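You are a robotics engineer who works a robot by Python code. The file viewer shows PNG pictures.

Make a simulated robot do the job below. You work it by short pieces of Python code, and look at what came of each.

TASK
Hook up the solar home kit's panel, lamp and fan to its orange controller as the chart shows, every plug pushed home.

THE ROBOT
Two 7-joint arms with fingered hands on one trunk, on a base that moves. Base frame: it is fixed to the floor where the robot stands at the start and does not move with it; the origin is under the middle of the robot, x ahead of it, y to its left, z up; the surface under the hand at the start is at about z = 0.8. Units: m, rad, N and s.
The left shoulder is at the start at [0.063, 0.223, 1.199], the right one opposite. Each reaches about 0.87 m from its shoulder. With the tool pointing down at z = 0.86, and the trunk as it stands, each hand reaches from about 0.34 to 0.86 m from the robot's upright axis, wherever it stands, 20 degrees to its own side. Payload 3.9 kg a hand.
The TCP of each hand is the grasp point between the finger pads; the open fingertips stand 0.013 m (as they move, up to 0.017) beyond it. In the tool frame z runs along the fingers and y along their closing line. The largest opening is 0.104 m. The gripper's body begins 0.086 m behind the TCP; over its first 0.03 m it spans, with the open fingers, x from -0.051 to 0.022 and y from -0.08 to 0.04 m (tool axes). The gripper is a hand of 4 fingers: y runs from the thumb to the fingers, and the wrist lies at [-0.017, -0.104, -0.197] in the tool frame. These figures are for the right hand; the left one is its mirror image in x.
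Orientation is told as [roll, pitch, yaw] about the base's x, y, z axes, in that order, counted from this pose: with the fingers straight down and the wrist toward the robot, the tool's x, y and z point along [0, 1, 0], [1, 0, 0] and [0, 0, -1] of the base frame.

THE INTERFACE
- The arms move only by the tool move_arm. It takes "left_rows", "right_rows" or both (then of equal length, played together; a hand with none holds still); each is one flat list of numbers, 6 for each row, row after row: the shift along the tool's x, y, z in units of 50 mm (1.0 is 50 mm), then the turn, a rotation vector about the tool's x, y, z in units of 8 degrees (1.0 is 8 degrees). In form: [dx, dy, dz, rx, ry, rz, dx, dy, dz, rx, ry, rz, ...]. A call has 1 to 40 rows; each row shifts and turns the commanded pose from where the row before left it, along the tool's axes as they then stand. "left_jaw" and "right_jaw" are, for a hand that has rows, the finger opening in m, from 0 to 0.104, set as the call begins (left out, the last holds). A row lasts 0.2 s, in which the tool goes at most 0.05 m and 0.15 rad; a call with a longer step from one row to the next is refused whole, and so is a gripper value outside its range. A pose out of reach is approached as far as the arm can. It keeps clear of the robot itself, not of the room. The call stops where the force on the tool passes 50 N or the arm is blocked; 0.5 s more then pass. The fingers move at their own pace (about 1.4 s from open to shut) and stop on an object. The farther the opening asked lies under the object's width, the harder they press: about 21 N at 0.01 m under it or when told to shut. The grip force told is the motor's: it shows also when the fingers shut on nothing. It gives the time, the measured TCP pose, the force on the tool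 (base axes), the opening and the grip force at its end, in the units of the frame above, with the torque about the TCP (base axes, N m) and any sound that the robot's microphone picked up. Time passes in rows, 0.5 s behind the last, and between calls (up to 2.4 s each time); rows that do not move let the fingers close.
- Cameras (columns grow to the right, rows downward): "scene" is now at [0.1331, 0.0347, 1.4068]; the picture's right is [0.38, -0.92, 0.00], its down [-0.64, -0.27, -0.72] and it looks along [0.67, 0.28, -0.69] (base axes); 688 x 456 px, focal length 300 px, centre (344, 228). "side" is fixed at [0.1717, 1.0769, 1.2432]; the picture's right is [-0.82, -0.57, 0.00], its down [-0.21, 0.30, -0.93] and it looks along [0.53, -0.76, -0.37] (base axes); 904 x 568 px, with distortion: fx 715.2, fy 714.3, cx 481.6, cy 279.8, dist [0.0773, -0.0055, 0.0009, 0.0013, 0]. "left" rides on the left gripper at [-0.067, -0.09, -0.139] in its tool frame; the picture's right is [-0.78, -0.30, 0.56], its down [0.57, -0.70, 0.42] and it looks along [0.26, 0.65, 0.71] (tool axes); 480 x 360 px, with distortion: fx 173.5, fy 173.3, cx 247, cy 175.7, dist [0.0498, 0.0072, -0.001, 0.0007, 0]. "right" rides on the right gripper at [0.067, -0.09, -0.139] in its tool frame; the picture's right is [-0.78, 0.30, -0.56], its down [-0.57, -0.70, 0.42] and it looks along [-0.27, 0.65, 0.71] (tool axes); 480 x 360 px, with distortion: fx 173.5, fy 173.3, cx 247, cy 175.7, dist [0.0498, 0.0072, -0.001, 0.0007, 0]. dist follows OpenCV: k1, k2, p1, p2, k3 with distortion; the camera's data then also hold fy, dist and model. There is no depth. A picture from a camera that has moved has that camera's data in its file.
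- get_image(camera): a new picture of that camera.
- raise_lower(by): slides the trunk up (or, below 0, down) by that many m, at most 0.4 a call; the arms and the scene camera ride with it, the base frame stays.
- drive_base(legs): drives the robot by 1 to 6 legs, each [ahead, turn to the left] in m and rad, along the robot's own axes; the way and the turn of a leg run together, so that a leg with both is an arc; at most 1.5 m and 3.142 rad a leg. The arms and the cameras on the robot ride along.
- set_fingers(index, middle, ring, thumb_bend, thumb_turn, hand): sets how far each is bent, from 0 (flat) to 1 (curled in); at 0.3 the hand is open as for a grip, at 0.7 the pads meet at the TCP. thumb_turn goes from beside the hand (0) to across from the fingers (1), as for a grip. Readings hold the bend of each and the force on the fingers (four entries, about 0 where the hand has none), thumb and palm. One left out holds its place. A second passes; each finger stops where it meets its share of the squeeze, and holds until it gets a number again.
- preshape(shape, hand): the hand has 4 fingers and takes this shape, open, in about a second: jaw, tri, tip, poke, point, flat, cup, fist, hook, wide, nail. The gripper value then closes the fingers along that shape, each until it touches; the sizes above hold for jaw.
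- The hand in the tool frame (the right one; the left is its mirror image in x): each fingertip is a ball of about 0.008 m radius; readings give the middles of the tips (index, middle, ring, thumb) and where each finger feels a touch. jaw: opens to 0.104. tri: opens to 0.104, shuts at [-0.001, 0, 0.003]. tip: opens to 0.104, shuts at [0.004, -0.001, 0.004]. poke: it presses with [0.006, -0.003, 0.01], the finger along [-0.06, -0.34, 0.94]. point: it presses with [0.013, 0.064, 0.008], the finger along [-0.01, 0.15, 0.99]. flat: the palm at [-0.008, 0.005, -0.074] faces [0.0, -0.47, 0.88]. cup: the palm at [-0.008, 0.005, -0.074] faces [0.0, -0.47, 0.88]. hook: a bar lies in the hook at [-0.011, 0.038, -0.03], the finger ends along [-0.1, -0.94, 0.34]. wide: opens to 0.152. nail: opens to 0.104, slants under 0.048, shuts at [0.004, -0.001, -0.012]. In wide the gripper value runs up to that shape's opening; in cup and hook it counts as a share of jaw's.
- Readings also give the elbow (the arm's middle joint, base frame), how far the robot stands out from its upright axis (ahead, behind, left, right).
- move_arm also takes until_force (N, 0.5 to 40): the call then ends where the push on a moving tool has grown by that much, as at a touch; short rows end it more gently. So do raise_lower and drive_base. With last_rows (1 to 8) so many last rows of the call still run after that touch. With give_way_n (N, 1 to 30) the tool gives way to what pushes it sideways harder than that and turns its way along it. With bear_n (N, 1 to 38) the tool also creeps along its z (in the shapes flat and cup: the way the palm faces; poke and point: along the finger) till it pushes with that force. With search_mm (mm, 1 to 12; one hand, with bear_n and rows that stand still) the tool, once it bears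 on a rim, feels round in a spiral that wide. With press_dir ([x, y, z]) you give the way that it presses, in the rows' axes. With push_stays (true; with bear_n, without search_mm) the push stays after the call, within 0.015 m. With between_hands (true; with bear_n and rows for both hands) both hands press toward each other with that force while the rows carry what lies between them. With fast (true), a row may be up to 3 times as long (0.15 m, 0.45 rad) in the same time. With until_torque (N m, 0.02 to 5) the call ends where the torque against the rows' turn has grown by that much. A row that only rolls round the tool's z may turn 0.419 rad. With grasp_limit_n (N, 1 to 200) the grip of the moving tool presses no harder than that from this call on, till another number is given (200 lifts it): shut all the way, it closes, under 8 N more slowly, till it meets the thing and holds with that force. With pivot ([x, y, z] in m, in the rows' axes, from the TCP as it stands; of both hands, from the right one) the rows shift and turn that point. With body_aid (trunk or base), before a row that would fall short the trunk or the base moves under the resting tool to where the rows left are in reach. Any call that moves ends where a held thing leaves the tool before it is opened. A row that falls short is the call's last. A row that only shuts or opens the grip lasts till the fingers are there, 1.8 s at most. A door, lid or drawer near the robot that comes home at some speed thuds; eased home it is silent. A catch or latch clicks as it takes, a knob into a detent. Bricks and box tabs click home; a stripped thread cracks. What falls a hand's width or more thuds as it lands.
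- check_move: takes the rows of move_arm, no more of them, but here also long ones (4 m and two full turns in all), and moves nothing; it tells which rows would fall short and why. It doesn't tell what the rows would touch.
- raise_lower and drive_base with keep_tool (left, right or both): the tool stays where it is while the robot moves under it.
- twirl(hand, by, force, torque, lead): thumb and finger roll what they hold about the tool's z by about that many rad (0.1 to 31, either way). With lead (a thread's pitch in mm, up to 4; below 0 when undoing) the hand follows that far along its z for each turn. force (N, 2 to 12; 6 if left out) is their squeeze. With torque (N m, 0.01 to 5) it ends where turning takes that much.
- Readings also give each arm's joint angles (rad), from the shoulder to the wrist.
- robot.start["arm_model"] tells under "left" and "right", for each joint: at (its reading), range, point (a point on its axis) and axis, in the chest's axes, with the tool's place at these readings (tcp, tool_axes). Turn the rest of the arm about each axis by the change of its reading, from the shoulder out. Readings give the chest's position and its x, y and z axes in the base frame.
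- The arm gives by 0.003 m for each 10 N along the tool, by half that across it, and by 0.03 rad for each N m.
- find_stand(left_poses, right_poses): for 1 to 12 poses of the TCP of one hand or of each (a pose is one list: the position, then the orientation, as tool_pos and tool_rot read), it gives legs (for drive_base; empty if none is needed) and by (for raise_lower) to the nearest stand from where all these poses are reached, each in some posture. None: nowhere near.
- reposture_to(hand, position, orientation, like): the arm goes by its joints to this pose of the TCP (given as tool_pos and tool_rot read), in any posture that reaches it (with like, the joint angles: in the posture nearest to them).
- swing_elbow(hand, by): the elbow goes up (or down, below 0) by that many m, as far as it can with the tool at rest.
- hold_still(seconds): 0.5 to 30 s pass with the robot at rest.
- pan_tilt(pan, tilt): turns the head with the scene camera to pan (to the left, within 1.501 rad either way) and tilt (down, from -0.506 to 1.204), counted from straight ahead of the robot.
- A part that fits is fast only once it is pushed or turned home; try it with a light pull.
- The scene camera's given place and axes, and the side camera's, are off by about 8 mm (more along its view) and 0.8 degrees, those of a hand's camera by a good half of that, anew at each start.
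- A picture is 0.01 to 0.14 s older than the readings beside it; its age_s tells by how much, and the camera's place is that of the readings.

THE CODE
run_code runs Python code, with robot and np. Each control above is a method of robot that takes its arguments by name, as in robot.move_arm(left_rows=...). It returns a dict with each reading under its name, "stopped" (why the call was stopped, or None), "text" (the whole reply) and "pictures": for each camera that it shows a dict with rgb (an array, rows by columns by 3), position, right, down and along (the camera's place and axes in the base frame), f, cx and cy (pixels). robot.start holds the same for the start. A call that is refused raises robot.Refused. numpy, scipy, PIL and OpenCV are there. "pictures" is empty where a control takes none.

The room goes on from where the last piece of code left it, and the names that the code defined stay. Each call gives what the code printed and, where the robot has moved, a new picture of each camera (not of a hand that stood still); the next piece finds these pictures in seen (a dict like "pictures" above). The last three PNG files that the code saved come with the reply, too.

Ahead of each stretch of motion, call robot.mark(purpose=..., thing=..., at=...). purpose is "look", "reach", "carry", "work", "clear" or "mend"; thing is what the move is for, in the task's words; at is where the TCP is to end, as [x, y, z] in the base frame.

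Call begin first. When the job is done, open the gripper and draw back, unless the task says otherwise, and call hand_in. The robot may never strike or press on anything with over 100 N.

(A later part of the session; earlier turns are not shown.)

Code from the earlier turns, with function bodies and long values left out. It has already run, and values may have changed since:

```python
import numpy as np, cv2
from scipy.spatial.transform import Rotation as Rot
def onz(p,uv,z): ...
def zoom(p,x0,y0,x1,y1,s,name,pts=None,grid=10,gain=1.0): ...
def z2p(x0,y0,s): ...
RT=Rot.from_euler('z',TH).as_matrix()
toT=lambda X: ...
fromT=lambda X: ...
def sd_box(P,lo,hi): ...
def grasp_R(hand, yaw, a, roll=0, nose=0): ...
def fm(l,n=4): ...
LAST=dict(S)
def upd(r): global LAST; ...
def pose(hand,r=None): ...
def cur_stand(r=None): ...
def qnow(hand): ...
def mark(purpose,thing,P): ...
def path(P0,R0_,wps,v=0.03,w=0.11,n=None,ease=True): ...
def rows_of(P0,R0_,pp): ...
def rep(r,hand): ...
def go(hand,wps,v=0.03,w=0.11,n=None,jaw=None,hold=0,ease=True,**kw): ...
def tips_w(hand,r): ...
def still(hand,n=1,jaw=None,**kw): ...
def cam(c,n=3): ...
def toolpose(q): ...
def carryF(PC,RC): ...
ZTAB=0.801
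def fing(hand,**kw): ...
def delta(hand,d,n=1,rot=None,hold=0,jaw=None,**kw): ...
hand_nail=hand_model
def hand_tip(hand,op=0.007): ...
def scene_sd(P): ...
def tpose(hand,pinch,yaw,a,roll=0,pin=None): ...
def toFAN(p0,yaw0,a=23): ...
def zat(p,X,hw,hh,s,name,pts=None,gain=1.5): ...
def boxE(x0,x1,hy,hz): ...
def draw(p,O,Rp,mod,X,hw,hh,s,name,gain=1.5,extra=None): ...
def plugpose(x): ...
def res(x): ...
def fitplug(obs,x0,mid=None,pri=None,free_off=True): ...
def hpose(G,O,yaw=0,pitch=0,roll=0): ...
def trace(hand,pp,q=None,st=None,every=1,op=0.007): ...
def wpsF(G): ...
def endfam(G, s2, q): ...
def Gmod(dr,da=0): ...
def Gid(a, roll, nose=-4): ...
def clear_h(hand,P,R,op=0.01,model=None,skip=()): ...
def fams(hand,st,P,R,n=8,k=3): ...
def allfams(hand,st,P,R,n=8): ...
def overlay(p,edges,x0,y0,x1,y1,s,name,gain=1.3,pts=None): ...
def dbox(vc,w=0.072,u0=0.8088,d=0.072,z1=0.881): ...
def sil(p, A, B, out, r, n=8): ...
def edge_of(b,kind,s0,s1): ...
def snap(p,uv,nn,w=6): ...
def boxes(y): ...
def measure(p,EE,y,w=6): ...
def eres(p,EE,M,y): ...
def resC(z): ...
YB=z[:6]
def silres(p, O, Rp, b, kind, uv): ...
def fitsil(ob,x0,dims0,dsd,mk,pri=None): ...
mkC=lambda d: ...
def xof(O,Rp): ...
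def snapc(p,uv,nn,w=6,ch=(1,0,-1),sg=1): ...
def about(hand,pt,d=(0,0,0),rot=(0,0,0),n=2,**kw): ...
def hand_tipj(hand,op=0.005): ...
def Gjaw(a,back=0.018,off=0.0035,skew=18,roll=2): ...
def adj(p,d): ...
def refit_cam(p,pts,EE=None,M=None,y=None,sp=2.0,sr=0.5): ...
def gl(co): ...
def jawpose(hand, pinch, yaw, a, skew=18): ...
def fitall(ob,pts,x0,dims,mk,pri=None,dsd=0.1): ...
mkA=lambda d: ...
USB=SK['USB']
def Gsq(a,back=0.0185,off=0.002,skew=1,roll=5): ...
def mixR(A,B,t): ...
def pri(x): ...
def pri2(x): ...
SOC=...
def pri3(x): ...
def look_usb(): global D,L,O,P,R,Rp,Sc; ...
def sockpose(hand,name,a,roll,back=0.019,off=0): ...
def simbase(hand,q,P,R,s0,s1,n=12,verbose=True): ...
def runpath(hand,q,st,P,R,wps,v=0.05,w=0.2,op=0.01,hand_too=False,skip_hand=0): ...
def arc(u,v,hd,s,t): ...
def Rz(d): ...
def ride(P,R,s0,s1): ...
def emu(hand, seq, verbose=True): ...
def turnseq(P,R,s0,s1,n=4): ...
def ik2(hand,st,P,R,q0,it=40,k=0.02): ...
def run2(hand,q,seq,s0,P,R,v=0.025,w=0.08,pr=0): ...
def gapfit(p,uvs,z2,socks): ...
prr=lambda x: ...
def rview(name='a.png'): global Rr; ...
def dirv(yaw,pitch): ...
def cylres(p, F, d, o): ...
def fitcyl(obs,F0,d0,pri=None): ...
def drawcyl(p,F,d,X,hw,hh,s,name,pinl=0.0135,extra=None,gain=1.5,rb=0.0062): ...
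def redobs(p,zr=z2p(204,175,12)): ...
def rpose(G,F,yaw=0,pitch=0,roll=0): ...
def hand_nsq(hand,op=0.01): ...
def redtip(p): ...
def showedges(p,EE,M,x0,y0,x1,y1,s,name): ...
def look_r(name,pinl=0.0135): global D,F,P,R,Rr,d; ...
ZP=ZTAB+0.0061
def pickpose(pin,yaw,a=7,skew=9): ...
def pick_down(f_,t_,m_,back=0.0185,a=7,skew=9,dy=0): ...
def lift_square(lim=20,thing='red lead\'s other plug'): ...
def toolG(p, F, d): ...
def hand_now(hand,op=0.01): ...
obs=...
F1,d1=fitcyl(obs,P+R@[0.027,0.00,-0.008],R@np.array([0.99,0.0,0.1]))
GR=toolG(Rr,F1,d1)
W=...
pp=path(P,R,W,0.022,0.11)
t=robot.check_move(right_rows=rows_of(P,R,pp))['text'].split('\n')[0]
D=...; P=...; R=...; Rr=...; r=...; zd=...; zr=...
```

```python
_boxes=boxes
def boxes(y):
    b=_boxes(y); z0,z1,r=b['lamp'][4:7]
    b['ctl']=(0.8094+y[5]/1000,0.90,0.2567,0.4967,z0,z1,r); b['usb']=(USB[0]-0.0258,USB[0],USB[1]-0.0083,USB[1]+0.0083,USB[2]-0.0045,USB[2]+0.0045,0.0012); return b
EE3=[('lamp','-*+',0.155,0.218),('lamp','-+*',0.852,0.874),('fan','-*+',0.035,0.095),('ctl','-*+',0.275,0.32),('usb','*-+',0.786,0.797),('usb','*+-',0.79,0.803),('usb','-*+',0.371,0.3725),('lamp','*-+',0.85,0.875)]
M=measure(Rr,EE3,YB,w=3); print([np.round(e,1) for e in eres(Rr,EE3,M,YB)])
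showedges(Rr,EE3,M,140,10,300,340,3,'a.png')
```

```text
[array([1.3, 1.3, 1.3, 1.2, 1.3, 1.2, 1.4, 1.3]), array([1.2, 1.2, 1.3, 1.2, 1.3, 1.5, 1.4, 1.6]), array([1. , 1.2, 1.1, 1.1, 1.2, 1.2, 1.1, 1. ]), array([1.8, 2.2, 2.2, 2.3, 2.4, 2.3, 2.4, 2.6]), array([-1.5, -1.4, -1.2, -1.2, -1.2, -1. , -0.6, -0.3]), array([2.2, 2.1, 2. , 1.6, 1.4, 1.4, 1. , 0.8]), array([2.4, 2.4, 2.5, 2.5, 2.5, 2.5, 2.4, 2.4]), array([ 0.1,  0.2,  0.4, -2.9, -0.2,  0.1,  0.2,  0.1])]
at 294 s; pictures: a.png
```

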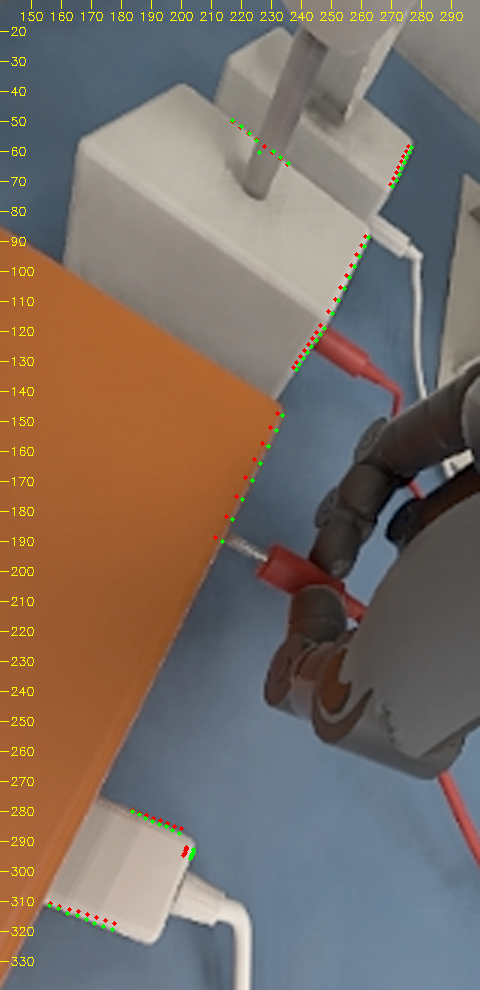

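```python
EE3=[('lamp','-*+',0.155,0.218),('lamp','-+*',0.852,0.874),('fan','-*+',0.035,0.095),('ctl','-*+',0.275,0.32),('usb','*-+',0.795,0.799),('usb','*+-',0.80,0.804),('lamp','*-+',0.865,0.875)]
M=measure(Rr,EE3,YB,w=3); Rq=refit_cam(Rr,[],EE3,M,YB); print([np.round(e.mean(),2) for e in eres(Rq,EE3,M,YB)])
Dq=refit_cam(D,[(SOC['L2'],zd(318,337),0.15)],sp=0.5,sr=0.03)
obs=[(Rq,('sil',zr(*u),0.0060),1) for u in[(350,196),(460,254),(595,333),(272,338),(380,397)]]+[(Rq,('pt',zr(130,172),0.0135),1),(Rq,('pt',zr(300,260),0),0.7)]
obs+=[(Dq,('pt',zd(385,343),0.0135),0.7),(Dq,('sil',zd(430,308),0.002),0.6),(Dq,('sil',zd(470,420),0.002),0.4)]
F0,d0=P+R@GR[0],R@GR[1]
Fc=np.array(toT(Rq['position']))+ (RT.T@np.c_[Rq['right'],Rq['down'],Rq['along']])@np.c_[Rr['tool']['right'],Rr['tool']['down'],Rr['tool']['along']].T@(GR[0]-Rr['tool']['position']); print('by grip',(Fc-SOC['L2'])*1000)
F1,d1=fitcyl(obs,F0,d0,lambda F,d:np.r_[np.cross(d,d0)*57.3/2*0.3,(F-Fc)*1000/1.0*0.3])
print('tip-socket',(F1+0.0135*d1-SOC['L2'])*1000)
_=drawcyl(Dq,F1,d1,F1+0.012*d1,14,10,32,'c.png',extra=[SOC['L2']])
```

```text
cam adj [ 1.55 -0.4  -0.27  0.   -0.02 -0.01] rms 0.24
[np.float64(-0.1), np.float64(-0.14), np.float64(0.11), np.float64(0.13), np.float64(-0.02), np.float64(-0.01), np.float64(-0.01)]
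cam adj [-0.06 -0.   -0.05  0.    0.   -0.  ] rms 0.07
by grip [-17.5831   1.0324  -0.6019]
fit [792.  298.7 846.5   0.1   0.4] sd [0.2 0.3 0.5 1.1 1.5] 
res [ 0.1  0.3 -0.1  0.   0.2  0.4 -0.  -0.4 -0.2 -0.1  0.3  0.  -0.1 -0.   0.1  0.   0.2  0.3  0.4]
tip-socket [-3.5547  2.0356  0.7897]
c.png z2p (380, 342, 32)
at 294 s; pictures: c.png
```

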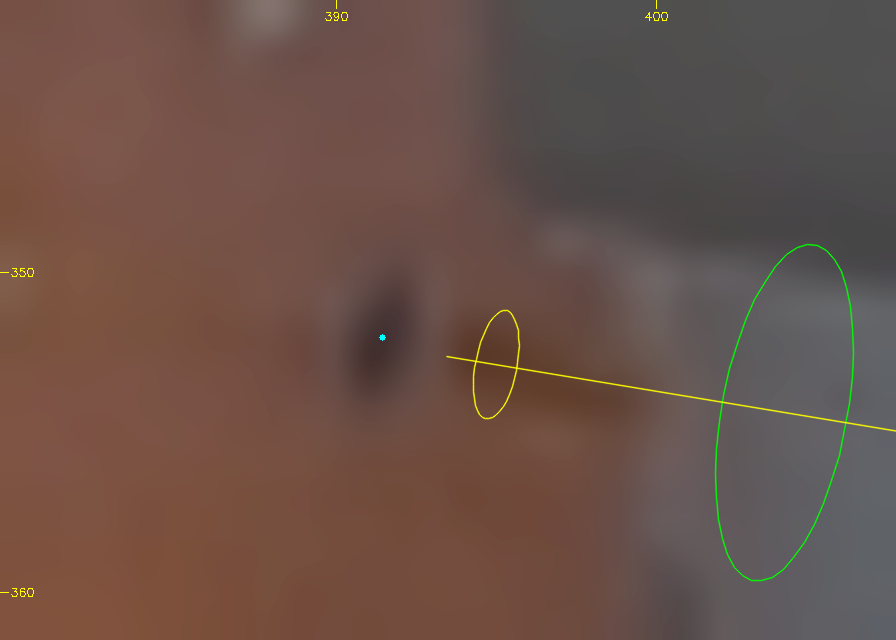

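```python
P,R=pose('right'); GR=(R.T@(F1-P),R.T@d1); o=np.array([0,-0.0019,-0.0006])
mark('work','red lead\'s other plug, L2 socket',P+[0.017,0,0]+o)
pp=[(P+o+[0.0008,0,0],R)]+[(P+o+[0.0008+0.002*i,0,0],R) for i in range(1,9)]
r=upd(robot.move_arm(right_rows=rows_of(P,R,pp),until_force=5)); rep(r,'right')
look_r('L2')
```

```text
t 296.9 stopped stopped in row 9 (right hand): the force on the tool changed by as much as was asked; the commanded pose now lies on the row's line, as far along as the tool got right P [0.7765 0.2955 0.8365] F [-1.8 -0.1 -0.6] M [ 0.01 -0.   -0.03] open 0.0058 grip 17.0 q [0.379, 1.075, -1.422, 0.909, -1.649, 1.122, -0.122] elbow [0.705 0.248 1.33 ] ff [17.6, 0.0, 0.0, 0.0, 17.1, 0.0]
   ['right_touch: [[0.0091, 0.0026, -0.0088], -, -, [0.0058, -0.0073, -0.0109]]', "right joints allow a turn about the tool's z of: [4.363, -1.745]"]
front-socket [-5.1136 -1.2932  0.3446] [0.0076, 0.0084, -0.0125] [0.0068, -0.0129, -0.013]
b.png z2p (377, 335, 18)
at 297 s; pictures: scene, right, side, a.png, b.png
```

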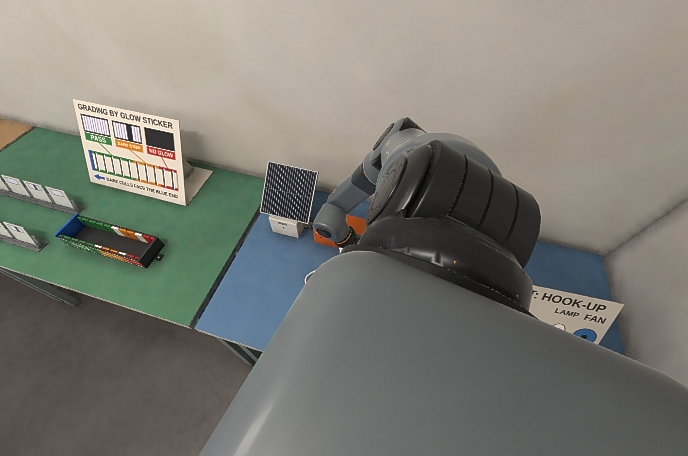

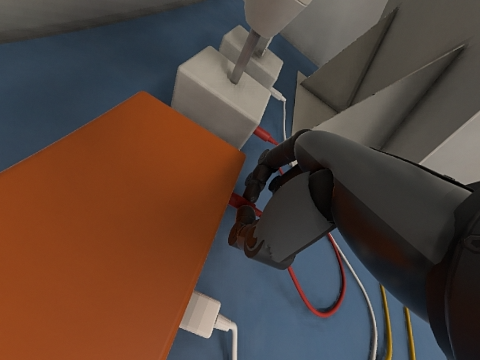

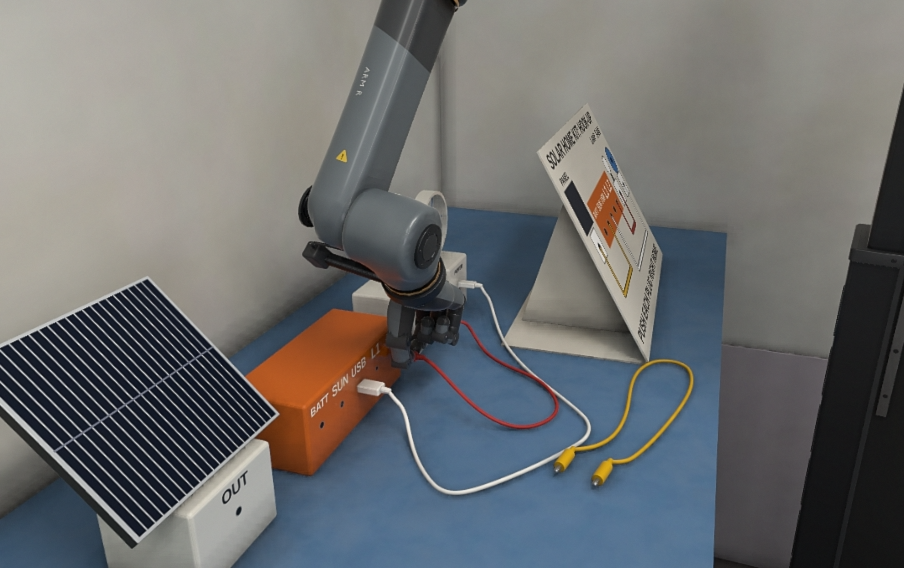

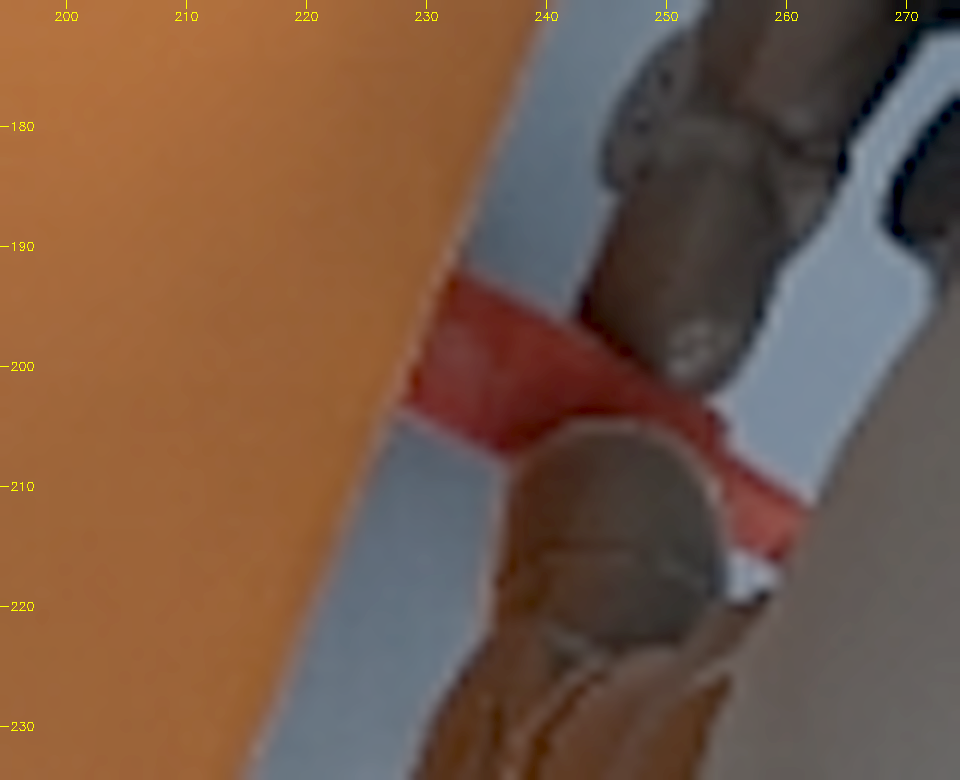

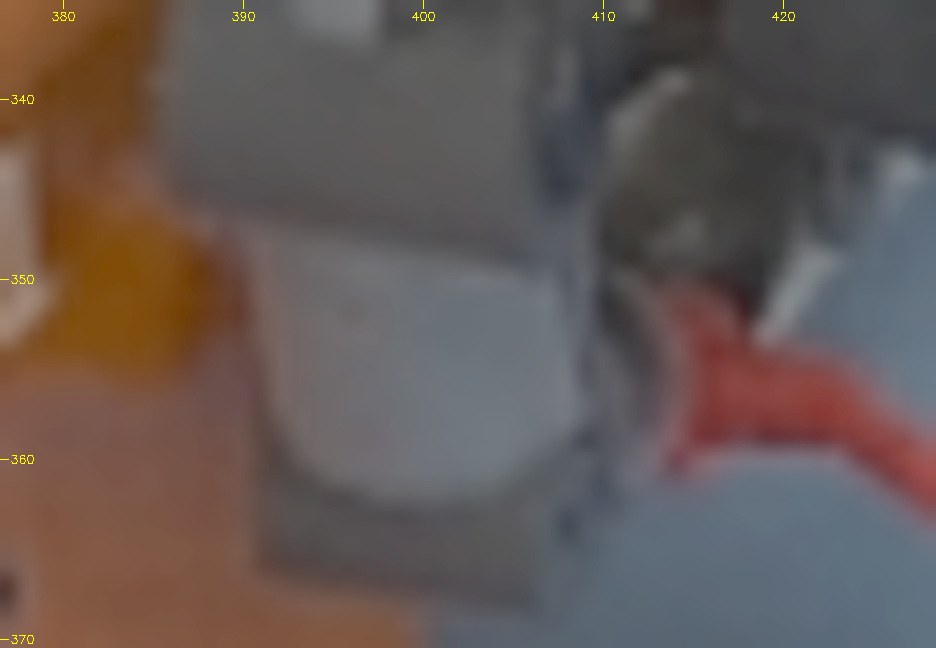

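```python
P,R=pose('right')
pp=[(P+np.array([0,0,0.0003])*min(i,2)/2,R) for i in range(1,8)]
r=upd(robot.move_arm(right_rows=rows_of(P,R,pp),bear_n=15.5,press_dir=[float(x) for x in R.T@[1,0,0]])); rep(r,'right')
look_r('L2')
```

```text
t 298.6 stopped None right P [0.783  0.2945 0.8353] F [-10.4  -1.5  -1.2] M [ 0.04 -0.1  -0.06] open 0.0062 grip 18.0 q [0.377, 1.063, -1.415, 0.866, -1.635, 1.124, -0.164] elbow [0.7   0.248 1.328] ff [19.3, 0.0, 0.1, 0.0, 17.2, 0.1]
   ['left_mean force: [-0.05, 0.26, -0.13]', 'right_mean force: [-9.54, -4.55, -0.32]', 'right_touch: [[0.009, 0.0038, -0.0089], -, -, [0.0048, -0.0074, -0.0102]]', "right joints allow a turn about the tool's z of: [4.538, -1.745]", 'heard: snap']
front-socket [ 1.4285 -2.1913 -0.9403] [0.0076, 0.0084, -0.0125] [0.0056, -0.0123, -0.0127]
b.png z2p (377, 335, 18)
at 299 s; pictures: scene, right, side, a.png, b.png
```

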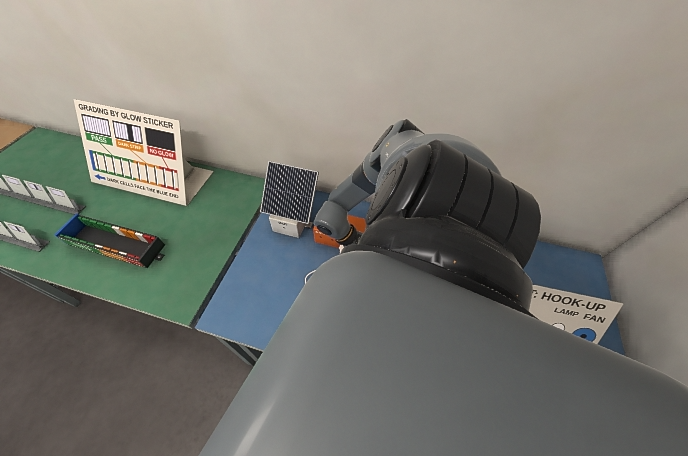

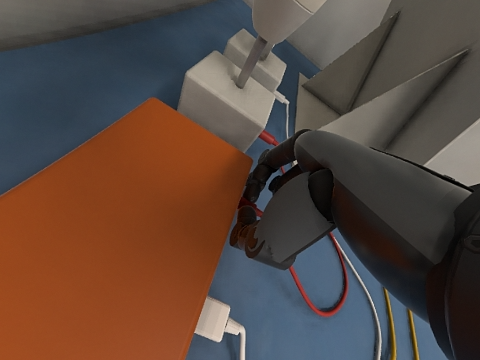

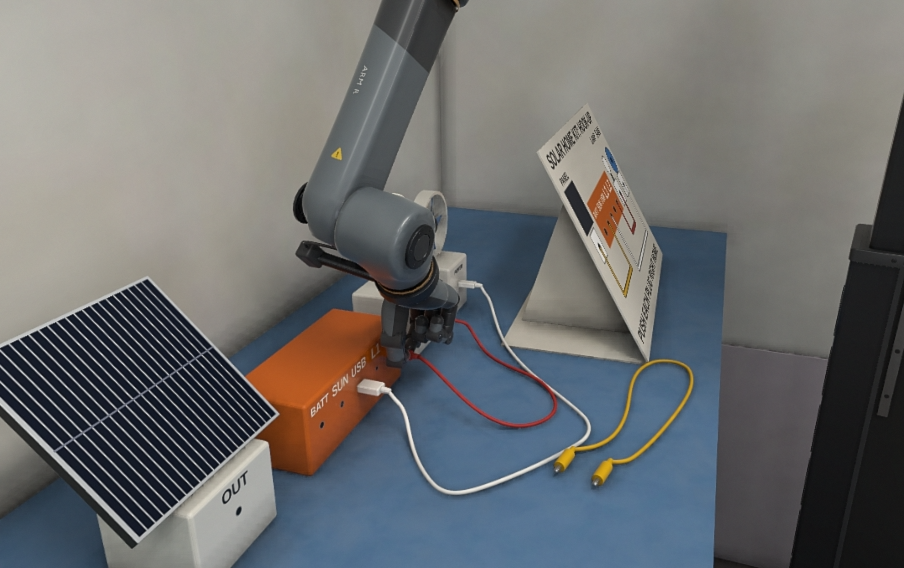

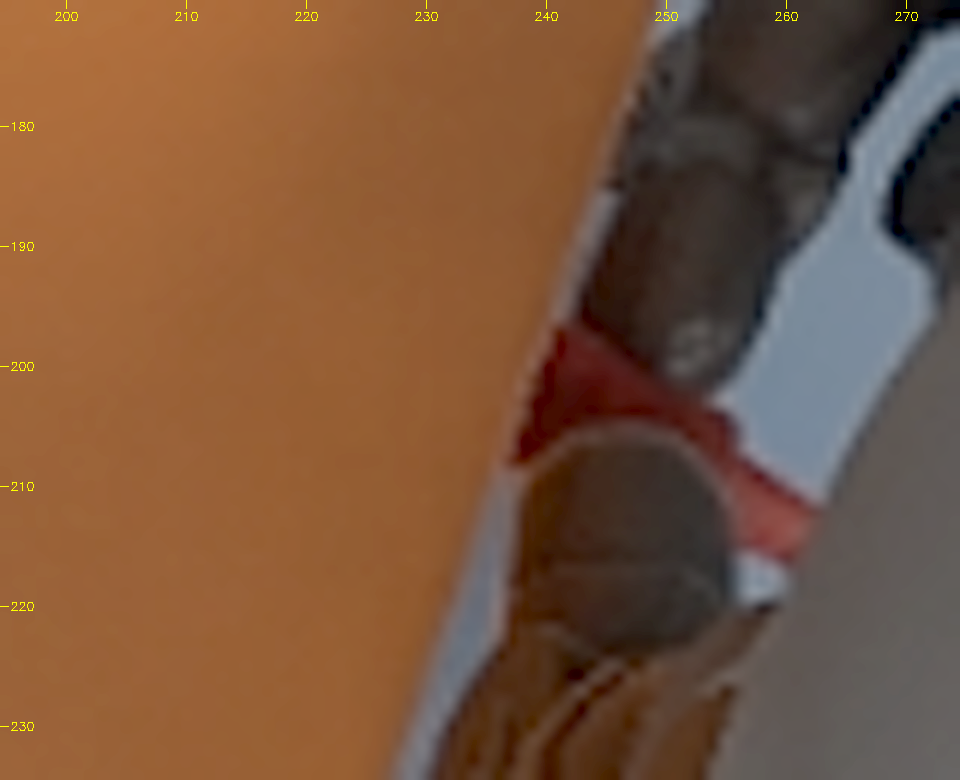

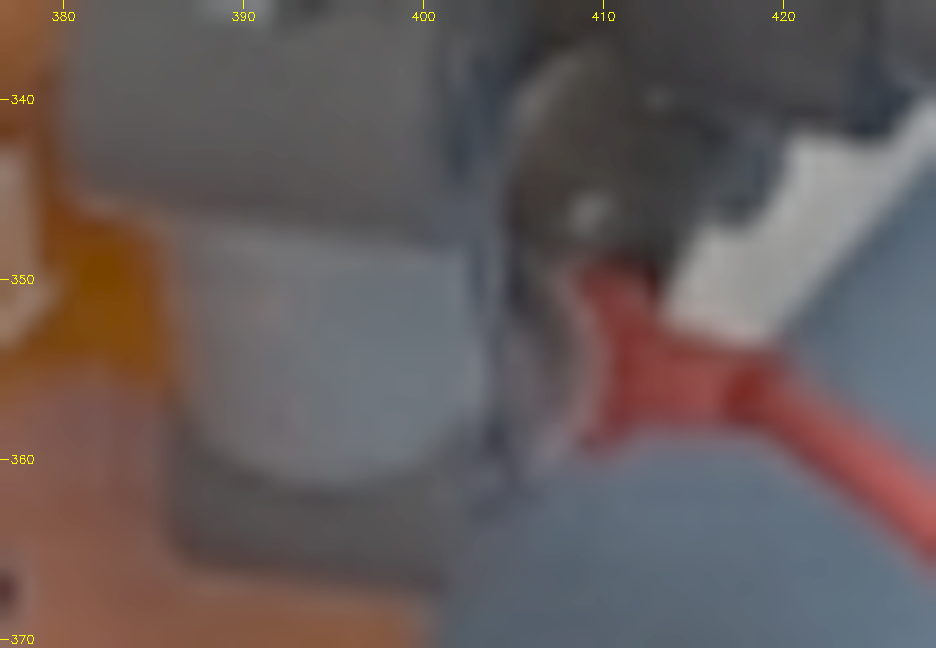

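```python
P,R=pose('right')
r=still('right',2,bear_n=14,press_dir=[float(x) for x in R.T@[1,0,0]])
D1=cam('side',4)
r=still('right',4,bear_n=1.5,press_dir=[float(x) for x in R.T@[-1,0,0]])
D=cam('side',4)
ux=np.array([1.,0,0])
drawcyl(D1,SOC['L2'],ux,SOC['L2']-[0.024,0,0],14,10,32,'a.png',gain=1.7); drawcyl(D,SOC['L2'],ux,SOC['L2']-[0.024,0,0],14,10,32,'b.png',gain=1.7);
```

```text
t 299.2 stopped None right P [0.7832 0.2946 0.8354] F [-13.8  -2.3  -2.2] M [ 0.02 -0.11 -0.04] open 0.0062 grip 18.3 q [0.377, 1.065, -1.415, 0.866, -1.634, 1.122, -0.168] elbow [0.7   0.248 1.328] ff [20.0, 0.0, 0.0, 0.0, 17.3, 0.1]
   ['left_mean force: [0.11, 0.04, 0.2]', 'right_mean force: [-12.14, -5.62, -1.28]', 'right_touch: [[0.0096, 0.0041, -0.0089], -, -, [0.0043, -0.0074, -0.0094]]', "right joints allow a turn about the tool's z of: [4.538, -1.745]"]
t 300.5 stopped None right P [0.7829 0.2946 0.8353] F [ 4.7 -0.4 -1.3] M [-0.    0.06  0.02] open 0.0063 grip 18.0 q [0.379, 1.073, -1.419, 0.897, -1.646, 1.121, -0.136] elbow [0.704 0.245 1.333] ff [18.4, 0.0, 0.0, 0.0, 17.2, 0.0]
   ['left_mean force: [-0.23, 0.28, -0.12]', 'right_mean force: [0.48, -0.67, -1.15]', 'right_touch: [[0.0088, 0.0031, -0.0077], -, -, [0.0067, -0.007, -0.0103]]', "right joints allow a turn about the tool's z of: [4.363, -1.745]"]
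a.png z2p (396, 345, 32)
b.png z2p (396, 345, 32)
at 300 s; pictures: scene, side, a.png, b.png
```

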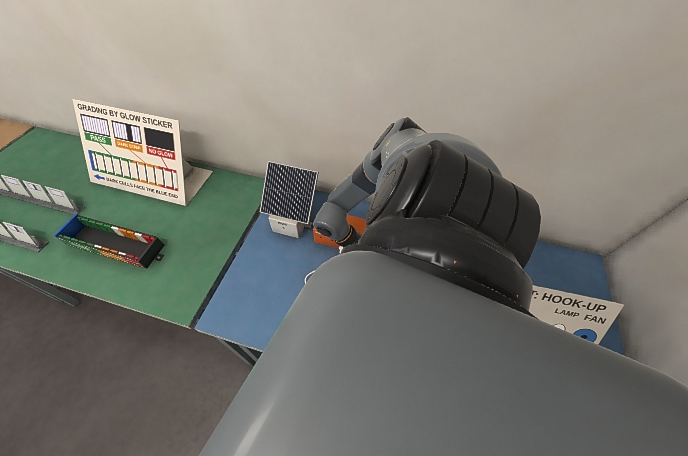

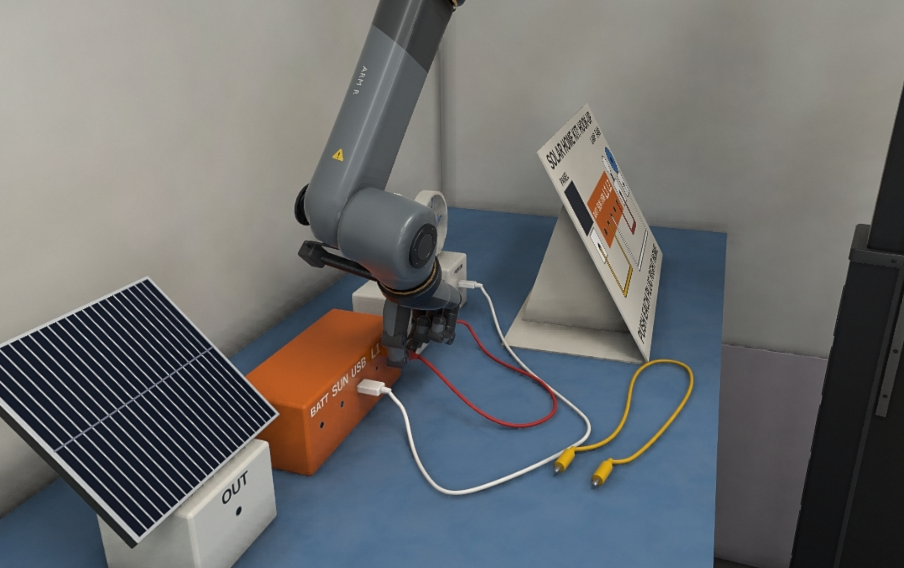

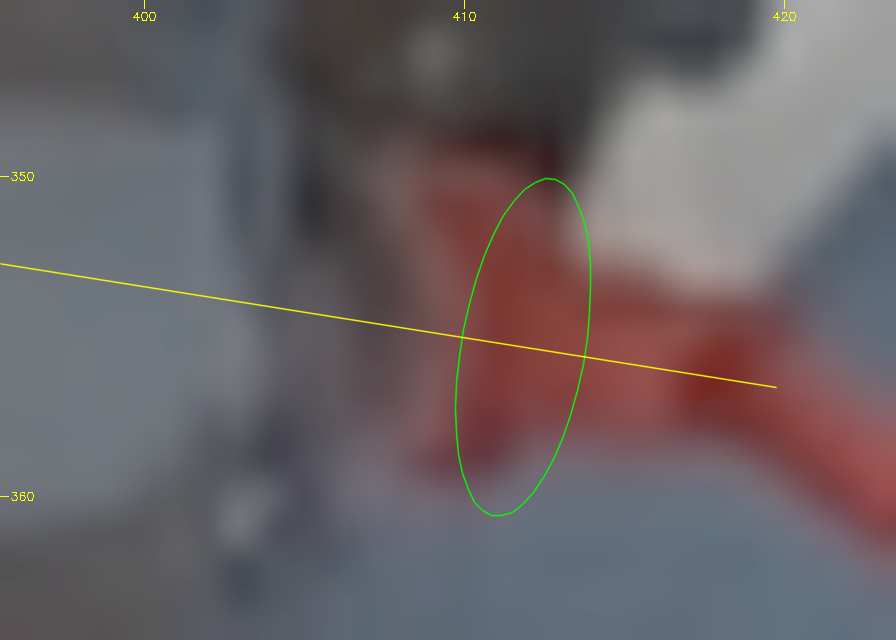

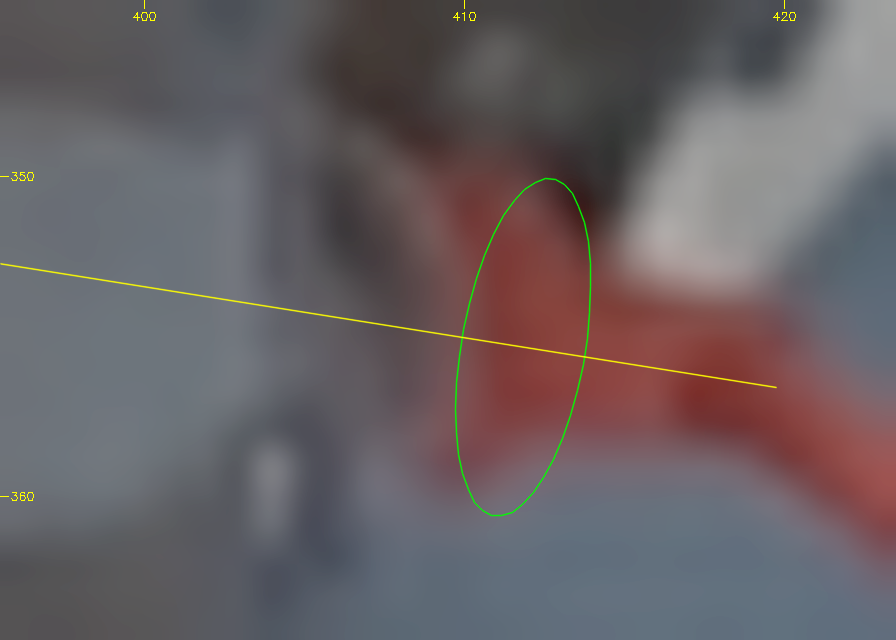

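```python
D=cam('side',4); zd=z2p(540,420,10); zoom(D,540,420,640,500,10,'a.png',gain=1.3)
P,R=pose('right'); c=cur_stand(); s4=(c[0][0],c[0][1],np.degrees(np.arctan2(c[1][1,0],c[1][0,0])),c[0][2])
GN=(np.array([0.0261,-0.0014,-0.0064]),np.array([0.9938,-0.051,0.0983]))
for ro in(0,-10,-20): 
    Ps,Rs=rpose(GN,SOC['SUN'],0,0,ro)
    for op in(0.008,0.018):
        M=hand_nsq('right',op); X=np.vstack(list(M.values())); dU=sd_box(X[:,:3]@Rs.T+Ps,[USB[0]-0.036,USB[1]-0.0083,USB[2]-0.0045],[USB[0],USB[1]+0.0083,USB[2]+0.0045])-X[:,3]
        print('SUN roll',ro,op,'usb %.1f'%(dU.min()*1000),fm(clear_h('right',Ps,Rs,op,hand_nsq),4))
for z in(1.36,1.32,1.28):
    s5=s4[:3]+(z,); print('== chest',z)
    PY,RY=pickpose([0.555,0.378,ZP],82); PY2,RY2=pickpose([0.497,0.385,ZP],95)
    seq=[(s4,P+[-0.012,0,0.05],R),(s4,PY+[0.04,0,0.06],RY),(s5,PY+[0.04,0,0.06],RY),(s5,PY,RY),(s5,PY+[0.03,0,0.08],RY),(s5,*rpose(GN,SOC['SUN']-[0.05,0,-0.02],0,0,-10)),(s5,*rpose(GN,SOC['SUN']+[0.005,0,0],0,0,-10)),(s5,PY2+[0.1,0,0.1],mixR(R,RY2,0.7)),(s5,PY2,RY2),(s5,PY2+[0.05,0.05,0.1],RY2),(s5,*rpose(GN,SOC['OUT']-[0.06,0,-0.02],0,0,25)),(s5,*rpose(GN,SOC['OUT']+[0.005,0,0],0,0,25))]
    run2('right',qnow('right'),seq,s4,P,R,pr=1); emu('right',seq)
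```

```text
SUN roll 0 0.008 usb -1.9 thumb/ctl 7 index/ctl 9 curl/ctl 29 cam/panel 35
SUN roll 0 0.018 usb -5.9 thumb/ctl 7 index/ctl 9 curl/ctl 29 cam/panel 35
SUN roll -10 0.008 usb 1.8 thumb/ctl 7 index/ctl 9 cam/panel 24 curl/ctl 29
SUN roll -10 0.018 usb -0.6 thumb/ctl 7 index/ctl 9 cam/panel 24 curl/ctl 29
SUN roll -20 0.008 usb 6.1 thumb/ctl 7 index/ctl 9 cam/panel 10 curl/ctl 29
SUN roll -20 0.018 usb 4.7 thumb/ctl 7 index/ctl 9 cam/panel 10 curl/ctl 29
== chest 1.36
0 [ 0.4   1.26 -1.42  1.19 -1.67  1.17 -0.02] (0.1346, 'hous/panel') [0.73 0.23 1.38] min so far (0.1182, 'hous/panel', 0) 0.84 0.11
1 [ 0.64  0.93 -1.76  1.63 -2.6   1.33 -0.01] (0.1913, 'elbow/chart') [0.68 0.32 1.33] min so far (0.1182, 'hous/panel', 0) 0.26 0.11
2 [ 0.81  1.22 -1.76  2.06 -2.51  1.49 -0.01] (0.1872, 'upper/chart') [0.72 0.3  1.29] min so far (0.1182, 'hous/panel', 0) 0.26 0.11
3 [ 0.72  0.98 -1.75  1.86 -2.55  1.5   0.05] (0.1479, 'elbow/chart') [0.69 0.33 1.23] min so far (0.1182, 'hous/panel', 0) 0.26 0.11
4 [ 0.84  1.24 -1.75  2.13 -2.49  1.54 -0.  ] (0.1893, 'upper/chart') [0.73 0.31 1.3 ] min so far (0.1182, 'hous/panel', 0) 0.26 0.11
5 [ 0.73  1.14 -1.47  1.12 -1.6   1.61  0.03] (0.094, 'hous/panel') [0.71 0.31 1.27] min so far (0.094, 'hous/panel', 5) 0.26 0.11
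6 [ 0.72  1.06 -1.47  0.85 -1.61  1.58 -0.16] (0.0471, 'hous/panel') [0.7  0.32 1.25] min so far (0.0471, 'hous/panel', 6) 0.26 0.11
7 [ 0.85  1.3  -1.66  2.09 -2.29  1.55  0.06] (0.1877, 'upper/chart') [0.73 0.3  1.32] min so far (0.0471, 'hous/panel', 6) 0.26 0.14
8 [ 0.77  0.82 -1.83  1.88 -2.63  1.58  0.02] (0.1538, 'hous/table') [0.66 0.36 1.21] min so far (0.0471, 'hous/panel', 6) 0.23 0.14
9 [ 1.    1.13 -1.79  2.13 -2.46  1.57 -0.13] (0.2223, 'elbow/chart') [0.71 0.35 1.31] min so far (0.0471, 'hous/panel', 6) 0.23 0.14
10 [ 0.8   1.12 -1.37  1.1  -1.6   1.16  0.07] (0.1312, 'hous/panel') [0.71 0.33 1.28] min so far (0.0471, 'hous/panel', 6) 0.23 0.14
11 [ 0.77  1.04 -1.35  0.81 -1.53  1.13 -0.18] (0.0729, 'hous/panel') [0.7  0.34 1.26] min so far (0.0471, 'hous/panel', 6) 0.23 0.14
12 every row is in reach
== chest 1.32
0 [ 0.4   1.26 -1.42  1.19 -1.67  1.17 -0.02] (0.1346, 'hous/panel') [0.73 0.23 1.38] min so far (0.1182, 'hous/panel', 0) 0.84 0.11
1 [ 0.64  0.93 -1.76  1.63 -2.6   1.33 -0.01] (0.1913, 'elbow/chart') [0.68 0.32 1.33] min so far (0.1182, 'hous/panel', 0) 0.26 0.11
2 [ 0.87  1.32 -1.75  2.19 -2.47  1.53 -0.03] (0.1756, 'elbow/chart') [0.73 0.29 1.28] min so far (0.1182, 'hous/panel', 0) 0.26 0.11
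3 [ 0.77  1.06 -1.75  2.   -2.52  1.55  0.06] (0.1378, 'elbow/chart') [0.7  0.32 1.22] min so far (0.1182, 'hous/panel', 0) 0.26 0.11
4 [ 0.9   1.34 -1.74  2.25 -2.43  1.58 -0.02] (0.1822, 'elbow/chart') [0.73 0.3  1.29] min so far (0.1182, 'hous/panel', 0) 0.26 0.11
5 [ 0.8   1.25 -1.51  1.25 -1.56  1.65  0.07] (0.0928, 'hous/panel') [0.73 0.3  1.26] min so far (0.0928, 'hous/panel', 5) 0.26 0.11
6 [ 0.78  1.19 -1.52  1.02 -1.57  1.62 -0.11] (0.045, 'hous/panel') [0.72 0.31 1.25] min so far (0.045, 'hous/panel', 6) 0.26 0.11
7 [ 0.91  1.39 -1.65  2.21 -2.23  1.59  0.04] (0.1805, 'upper/chart') [0.74 0.29 1.3 ] min so far (0.045, 'hous/panel', 6) 0.26 0.13
8 [ 0.82  0.9  -1.81  2.02 -2.6   1.65  0.02] (0.145, 'elbow/chart') [0.67 0.36 1.19] min so far (0.045, 'hous/panel', 6) 0.26 0.13
9 [ 1.04  1.22 -1.74  2.24 -2.41  1.62 -0.17] (0.2028, 'elbow/chart') [0.72 0.34 1.29] min so far (0.045, 'hous/panel', 6) 0.26 0.13
10 [ 0.85  1.21 -1.38  1.22 -1.58  1.2   0.1 ] (0.1308, 'hous/panel') [0.72 0.32 1.27] min so far (0.045, 'hous/panel', 6) 0.26 0.13
11 [ 0.81  1.15 -1.37  0.96 -1.52  1.18 -0.12] (0.0717, 'hous/panel') [0.71 0.32 1.25] min so far (0.045, 'hous/panel', 6) 0.26 0.13
12 every row is in reach
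== chest 1.28
0 [ 0.4   1.26 -1.42  1.19 -1.67  1.17 -0.02] (0.1346, 'hous/panel') [0.73 0.23 1.38] min so far (0.1182, 'hous/panel', 0) 0.84 0.11
1 [ 0.64  0.93 -1.76  1.63 -2.6   1.33 -0.01] (0.1913, 'elbow/chart') [0.68 0.32 1.33] min so far (0.1182, 'hous/panel', 0) 0.26 0.11
2 [ 0.93  1.42 -1.73  2.31 -2.41  1.57 -0.06] (0.1609, 'elbow/chart') [0.74 0.28 1.27] min so far (0.1182, 'hous/panel', 0) 0.21 0.11
3 [ 0.83  1.15 -1.74  2.13 -2.47  1.61  0.05] (0.1286, 'elbow/chart') [0.71 0.32 1.2 ] min so far (0.1182, 'hous/panel', 0) 0.21 0.11
4 [ 0.97  1.44 -1.72  2.36 -2.37  1.62 -0.05] (0.1677, 'elbow/chart') [0.74 0.28 1.28] min so far (0.1182, 'hous/panel', 0) 0.15 0.11
5 [ 0.88  1.34 -1.55  1.37 -1.51  1.68  0.09] (0.092, 'hous/panel') [0.73 0.3  1.25] min so far (0.092, 'hous/panel', 5) 0.15 0.11
6 [ 0.86  1.3  -1.57  1.15 -1.53  1.65 -0.08] (0.0437, 'hous/panel') [0.73 0.3  1.24] min so far (0.0437, 'hous/panel', 6) 0.15 0.11
7 [ 0.99  1.48 -1.65  2.31 -2.16  1.63  0.02] (0.1714, 'upper/chart') [0.74 0.28 1.29] min so far (0.0437, 'hous/panel', 6) 0.15 0.12
8 [ 0.88  0.96 -1.8   2.15 -2.54  1.7   0.03] (0.1413, 'elbow/chart') [0.68 0.36 1.18] min so far (0.0437, 'hous/panel', 6) 0.15 0.12
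9 [ 1.12  1.3  -1.73  2.34 -2.34  1.66 -0.19] (0.1895, 'elbow/chart') [0.72 0.33 1.28] min so far (0.0437, 'hous/panel', 6) 0.15 0.12
10 [ 0.94  1.3  -1.44  1.32 -1.53  1.24  0.12] (0.1306, 'hous/panel') [0.73 0.31 1.26] min so far (0.0437, 'hous/panel', 6) 0.15 0.12
11 [ 0.9   1.25 -1.44  1.08 -1.47  1.21 -0.09] (0.071, 'hous/panel') [0.72 0.32 1.24] min so far (0.0437, 'hous/panel', 6) 0.15 0.12
12 every row is in reach
at 300 s; pictures: scene, side, a.png
```

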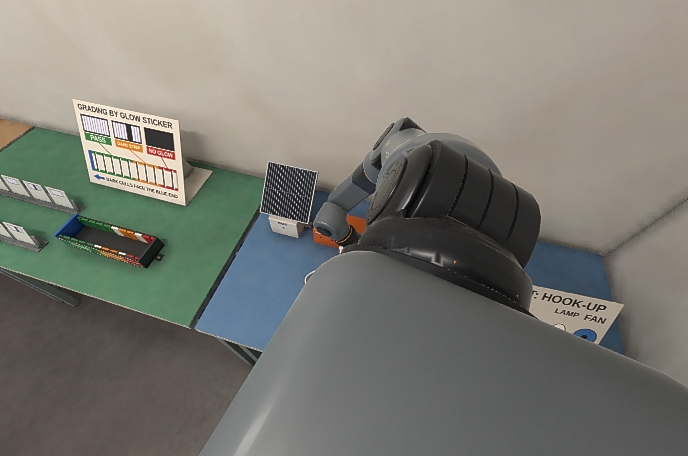

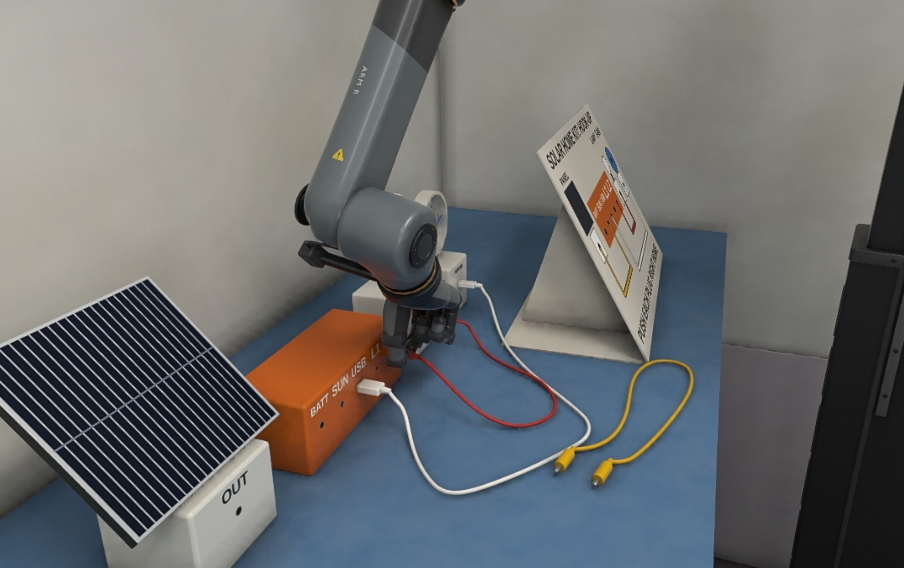

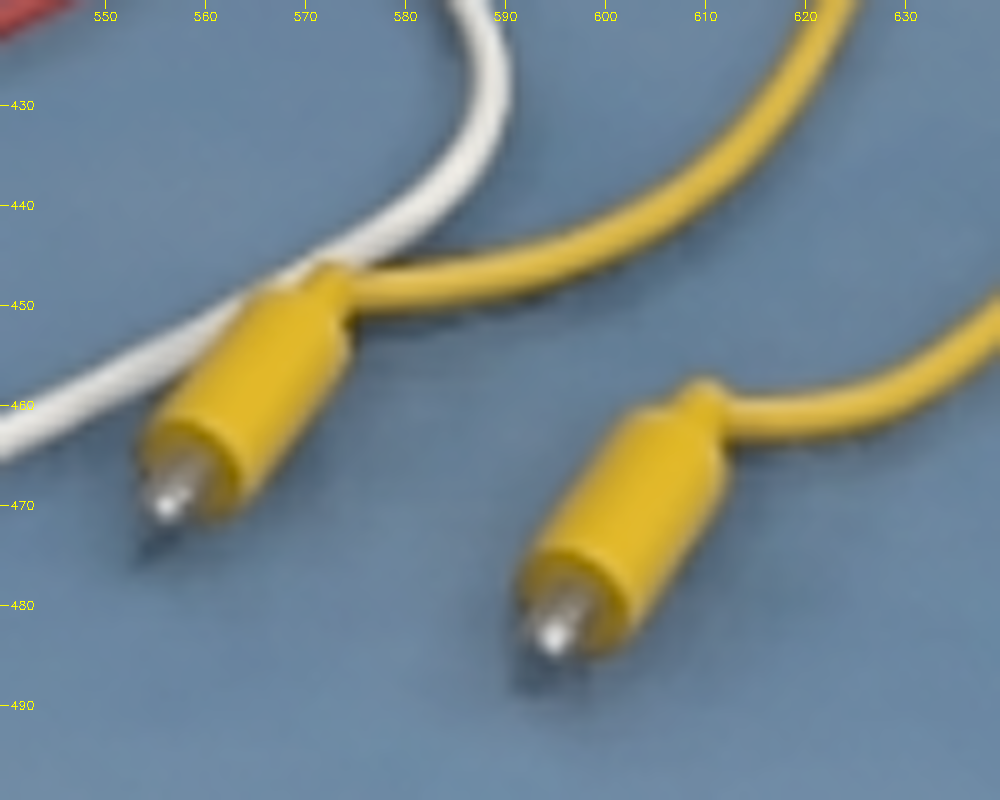

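```python
Y={k:toT(onz(D,zd(*u),ZP)) for k,u in dict(f1=(190,470),t1=(165,508),b1=(300,340),f2=(572,602),t2=(553,640),b2=(678,458)).items()}
for k,v in Y.items(): print(k,v)
WL=np.array([toT(onz(D,zd(*u),ZTAB+0.002)) for u in[(0,440),(100,388),(230,322),(350,255),(440,185),(490,80)]]); print(WL[:,:2])
d1y=(Y['f1']-Y['b1']); print(np.linalg.norm(d1y),np.degrees(np.arctan2(d1y[1],d1y[0]))); d2y=(Y['f2']-Y['b2']); print(np.linalg.norm(d2y),np.degrees(np.arctan2(d2y[1],d2y[0])))
YL=np.array([toT(onz(D,u,ZTAB+0.002)) for u in[(576,448),(600,445),(618,430),(630,400),(633,378),(648,363),(672,360),(690,370),(691,390),(675,420),(650,445),(632,458),(613,461)]]); print(np.round(YL[:,:2],3).tolist(),np.linalg.norm(np.diff(YL,axis=0),axis=1).sum())
```

```text
f1 [0.5847 0.3976 0.8071]
t1 [0.5857 0.4042 0.8071]
b1 [0.5788 0.3731 0.8071]
f2 [0.5459 0.4058 0.8071]
t2 [0.5467 0.412  0.8071]
b2 [0.5398 0.3801 0.8071]
[[0.6047 0.3934]
 [0.5972 0.3818]
 [0.5871 0.3666]
 [0.5778 0.3512]
 [0.5713 0.3357]
 [0.5698 0.3145]]
0.02517532299629177 76.3315011955664
0.026382309485860535 76.56293217432184
[[0.575, 0.356], [0.553, 0.343], [0.539, 0.309], [0.535, 0.243], [0.538, 0.19], [0.524, 0.145], [0.496, 0.127], [0.473, 0.147], [0.47, 0.197], [0.483, 0.269], [0.504, 0.326], [0.519, 0.354], [0.536, 0.366]] 0.5284323300495675
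at 300 s; pictures: none, as the robot has not moved
```

```python
P,R=pose('right')
mark('clear','red lead\'s other plug, L2 socket',P+[-0.012,0,0.03])
pp=[(P+[0.001,0,0],R),(P+[0.001,0,0],R),(P+[0.001,0,0],R),(P+[-0.001,0,0.003],R),(P+[-0.005,0,0.013],R),(P+[-0.011,0,0.03],R)]
r=upd(robot.move_arm(right_rows=rows_of(P,R,pp),right_jaw=0.021)); rep(r,'right')
dy=dirv(76.4,0); nn_=dirv(166.4,0); A1=Y['f1']-0.020*dy
Rsw=grasp_R('right',76.4,5,-4)@Rot.from_rotvec([0,0,np.radians(9)]).as_matrix()
Psw=A1-0.0115*nn_-Rsw@np.array([0.005,0,0.005]); Psw[2]=0.818
P,R=pose('right'); mark('reach','yellow lead\'s plugs',Psw)
W=[(P+[-0.03,0.005,0.025],mixR(R,Rsw,0.1)),(Psw+[0.04,-0.01,0.065],mixR(R,Rsw,0.85)),(Psw+[0,0,0.035],Rsw)]
r=go('right',W,v=0.03,w=0.125,jaw=0.048)
r=upd(robot.raise_lower(by=-0.145,keep_tool='right')); rep(r,'right'); print(r['right_fingertips'],[np.round(toT(t),4) for t in tips_w('right',r)])
Rr=cam('right'); D=cam('side',4)
drawcyl(D,SOC['L2'],ux,SOC['L2']-[0.015,0,0],20,13,22,'a.png'); drawcyl(D,SOC['LAMP'],ux,SOC['LAMP']-[0.015,0,0],20,13,22,'b.png')
zr=zat(Rr,A1,70,55,7,'c.png',pts=list(Y.values())+list(WL))
```

```text
t 302.3 stopped None right P [0.7681 0.2941 0.8656] F [ 0.4 -0.2 -1.3] M [-0.02 -0.    0.01] open 0.0213 grip 0.0 q [0.393, 1.192, -1.426, 1.101, -1.667, 1.148, -0.038] elbow [0.72  0.24  1.362] ff [0.1, 0.0, 0.0, 0.0, 0.1, 0.0]
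   ["right joints allow a turn about the tool's z of: [4.363, -1.571]"]
t 305.1 stopped None right P [0.5879 0.3727 0.8547] F [ 0.9 -0.7  0.2] M [ 0.03 -0.02  0.01] open 0.0488 grip 0.2 q [0.634, 0.866, -1.721, 1.553, -2.52, 1.422, 0.007] elbow [0.668 0.319 1.314] ff [0.0, 0.0, 0.0, 0.0, 0.0, 0.1]
   ["right joints allow a turn about the tool's z of: [4.887, -1.047]"]
t 307.8 stopped None right P [0.5879 0.3726 0.8552] F [-0.2 -0.1  0.1] M [ 0.03 -0.01  0.  ] open 0.0488 grip 0.1 q [0.82, 1.203, -1.703, 2.08, -2.398, 1.628, 0.03] elbow [0.718 0.308 1.268] ff [0.0, 0.0, 0.0, 0.0, 0.0, 0.0]
[[0.0104, 0.0307, -0.0104], [-0.0105, -0.0038, -0.0456], [-0.0303, -0.0064, -0.0532], [0.0006, -0.0325, -0.0123]] [array([0.6192, 0.3696, 0.8683]), array([0.5764, 0.3611, 0.8992]), array([0.5658, 0.3433, 0.9046]), array([0.5571, 0.3848, 0.8657])]
a.png z2p (383, 340, 22)
b.png z2p (417, 303, 22)
c.png z2p (151, 178, 7)
at 308 s; pictures: scene, right, left, side, a.png, b.png, c.png
```

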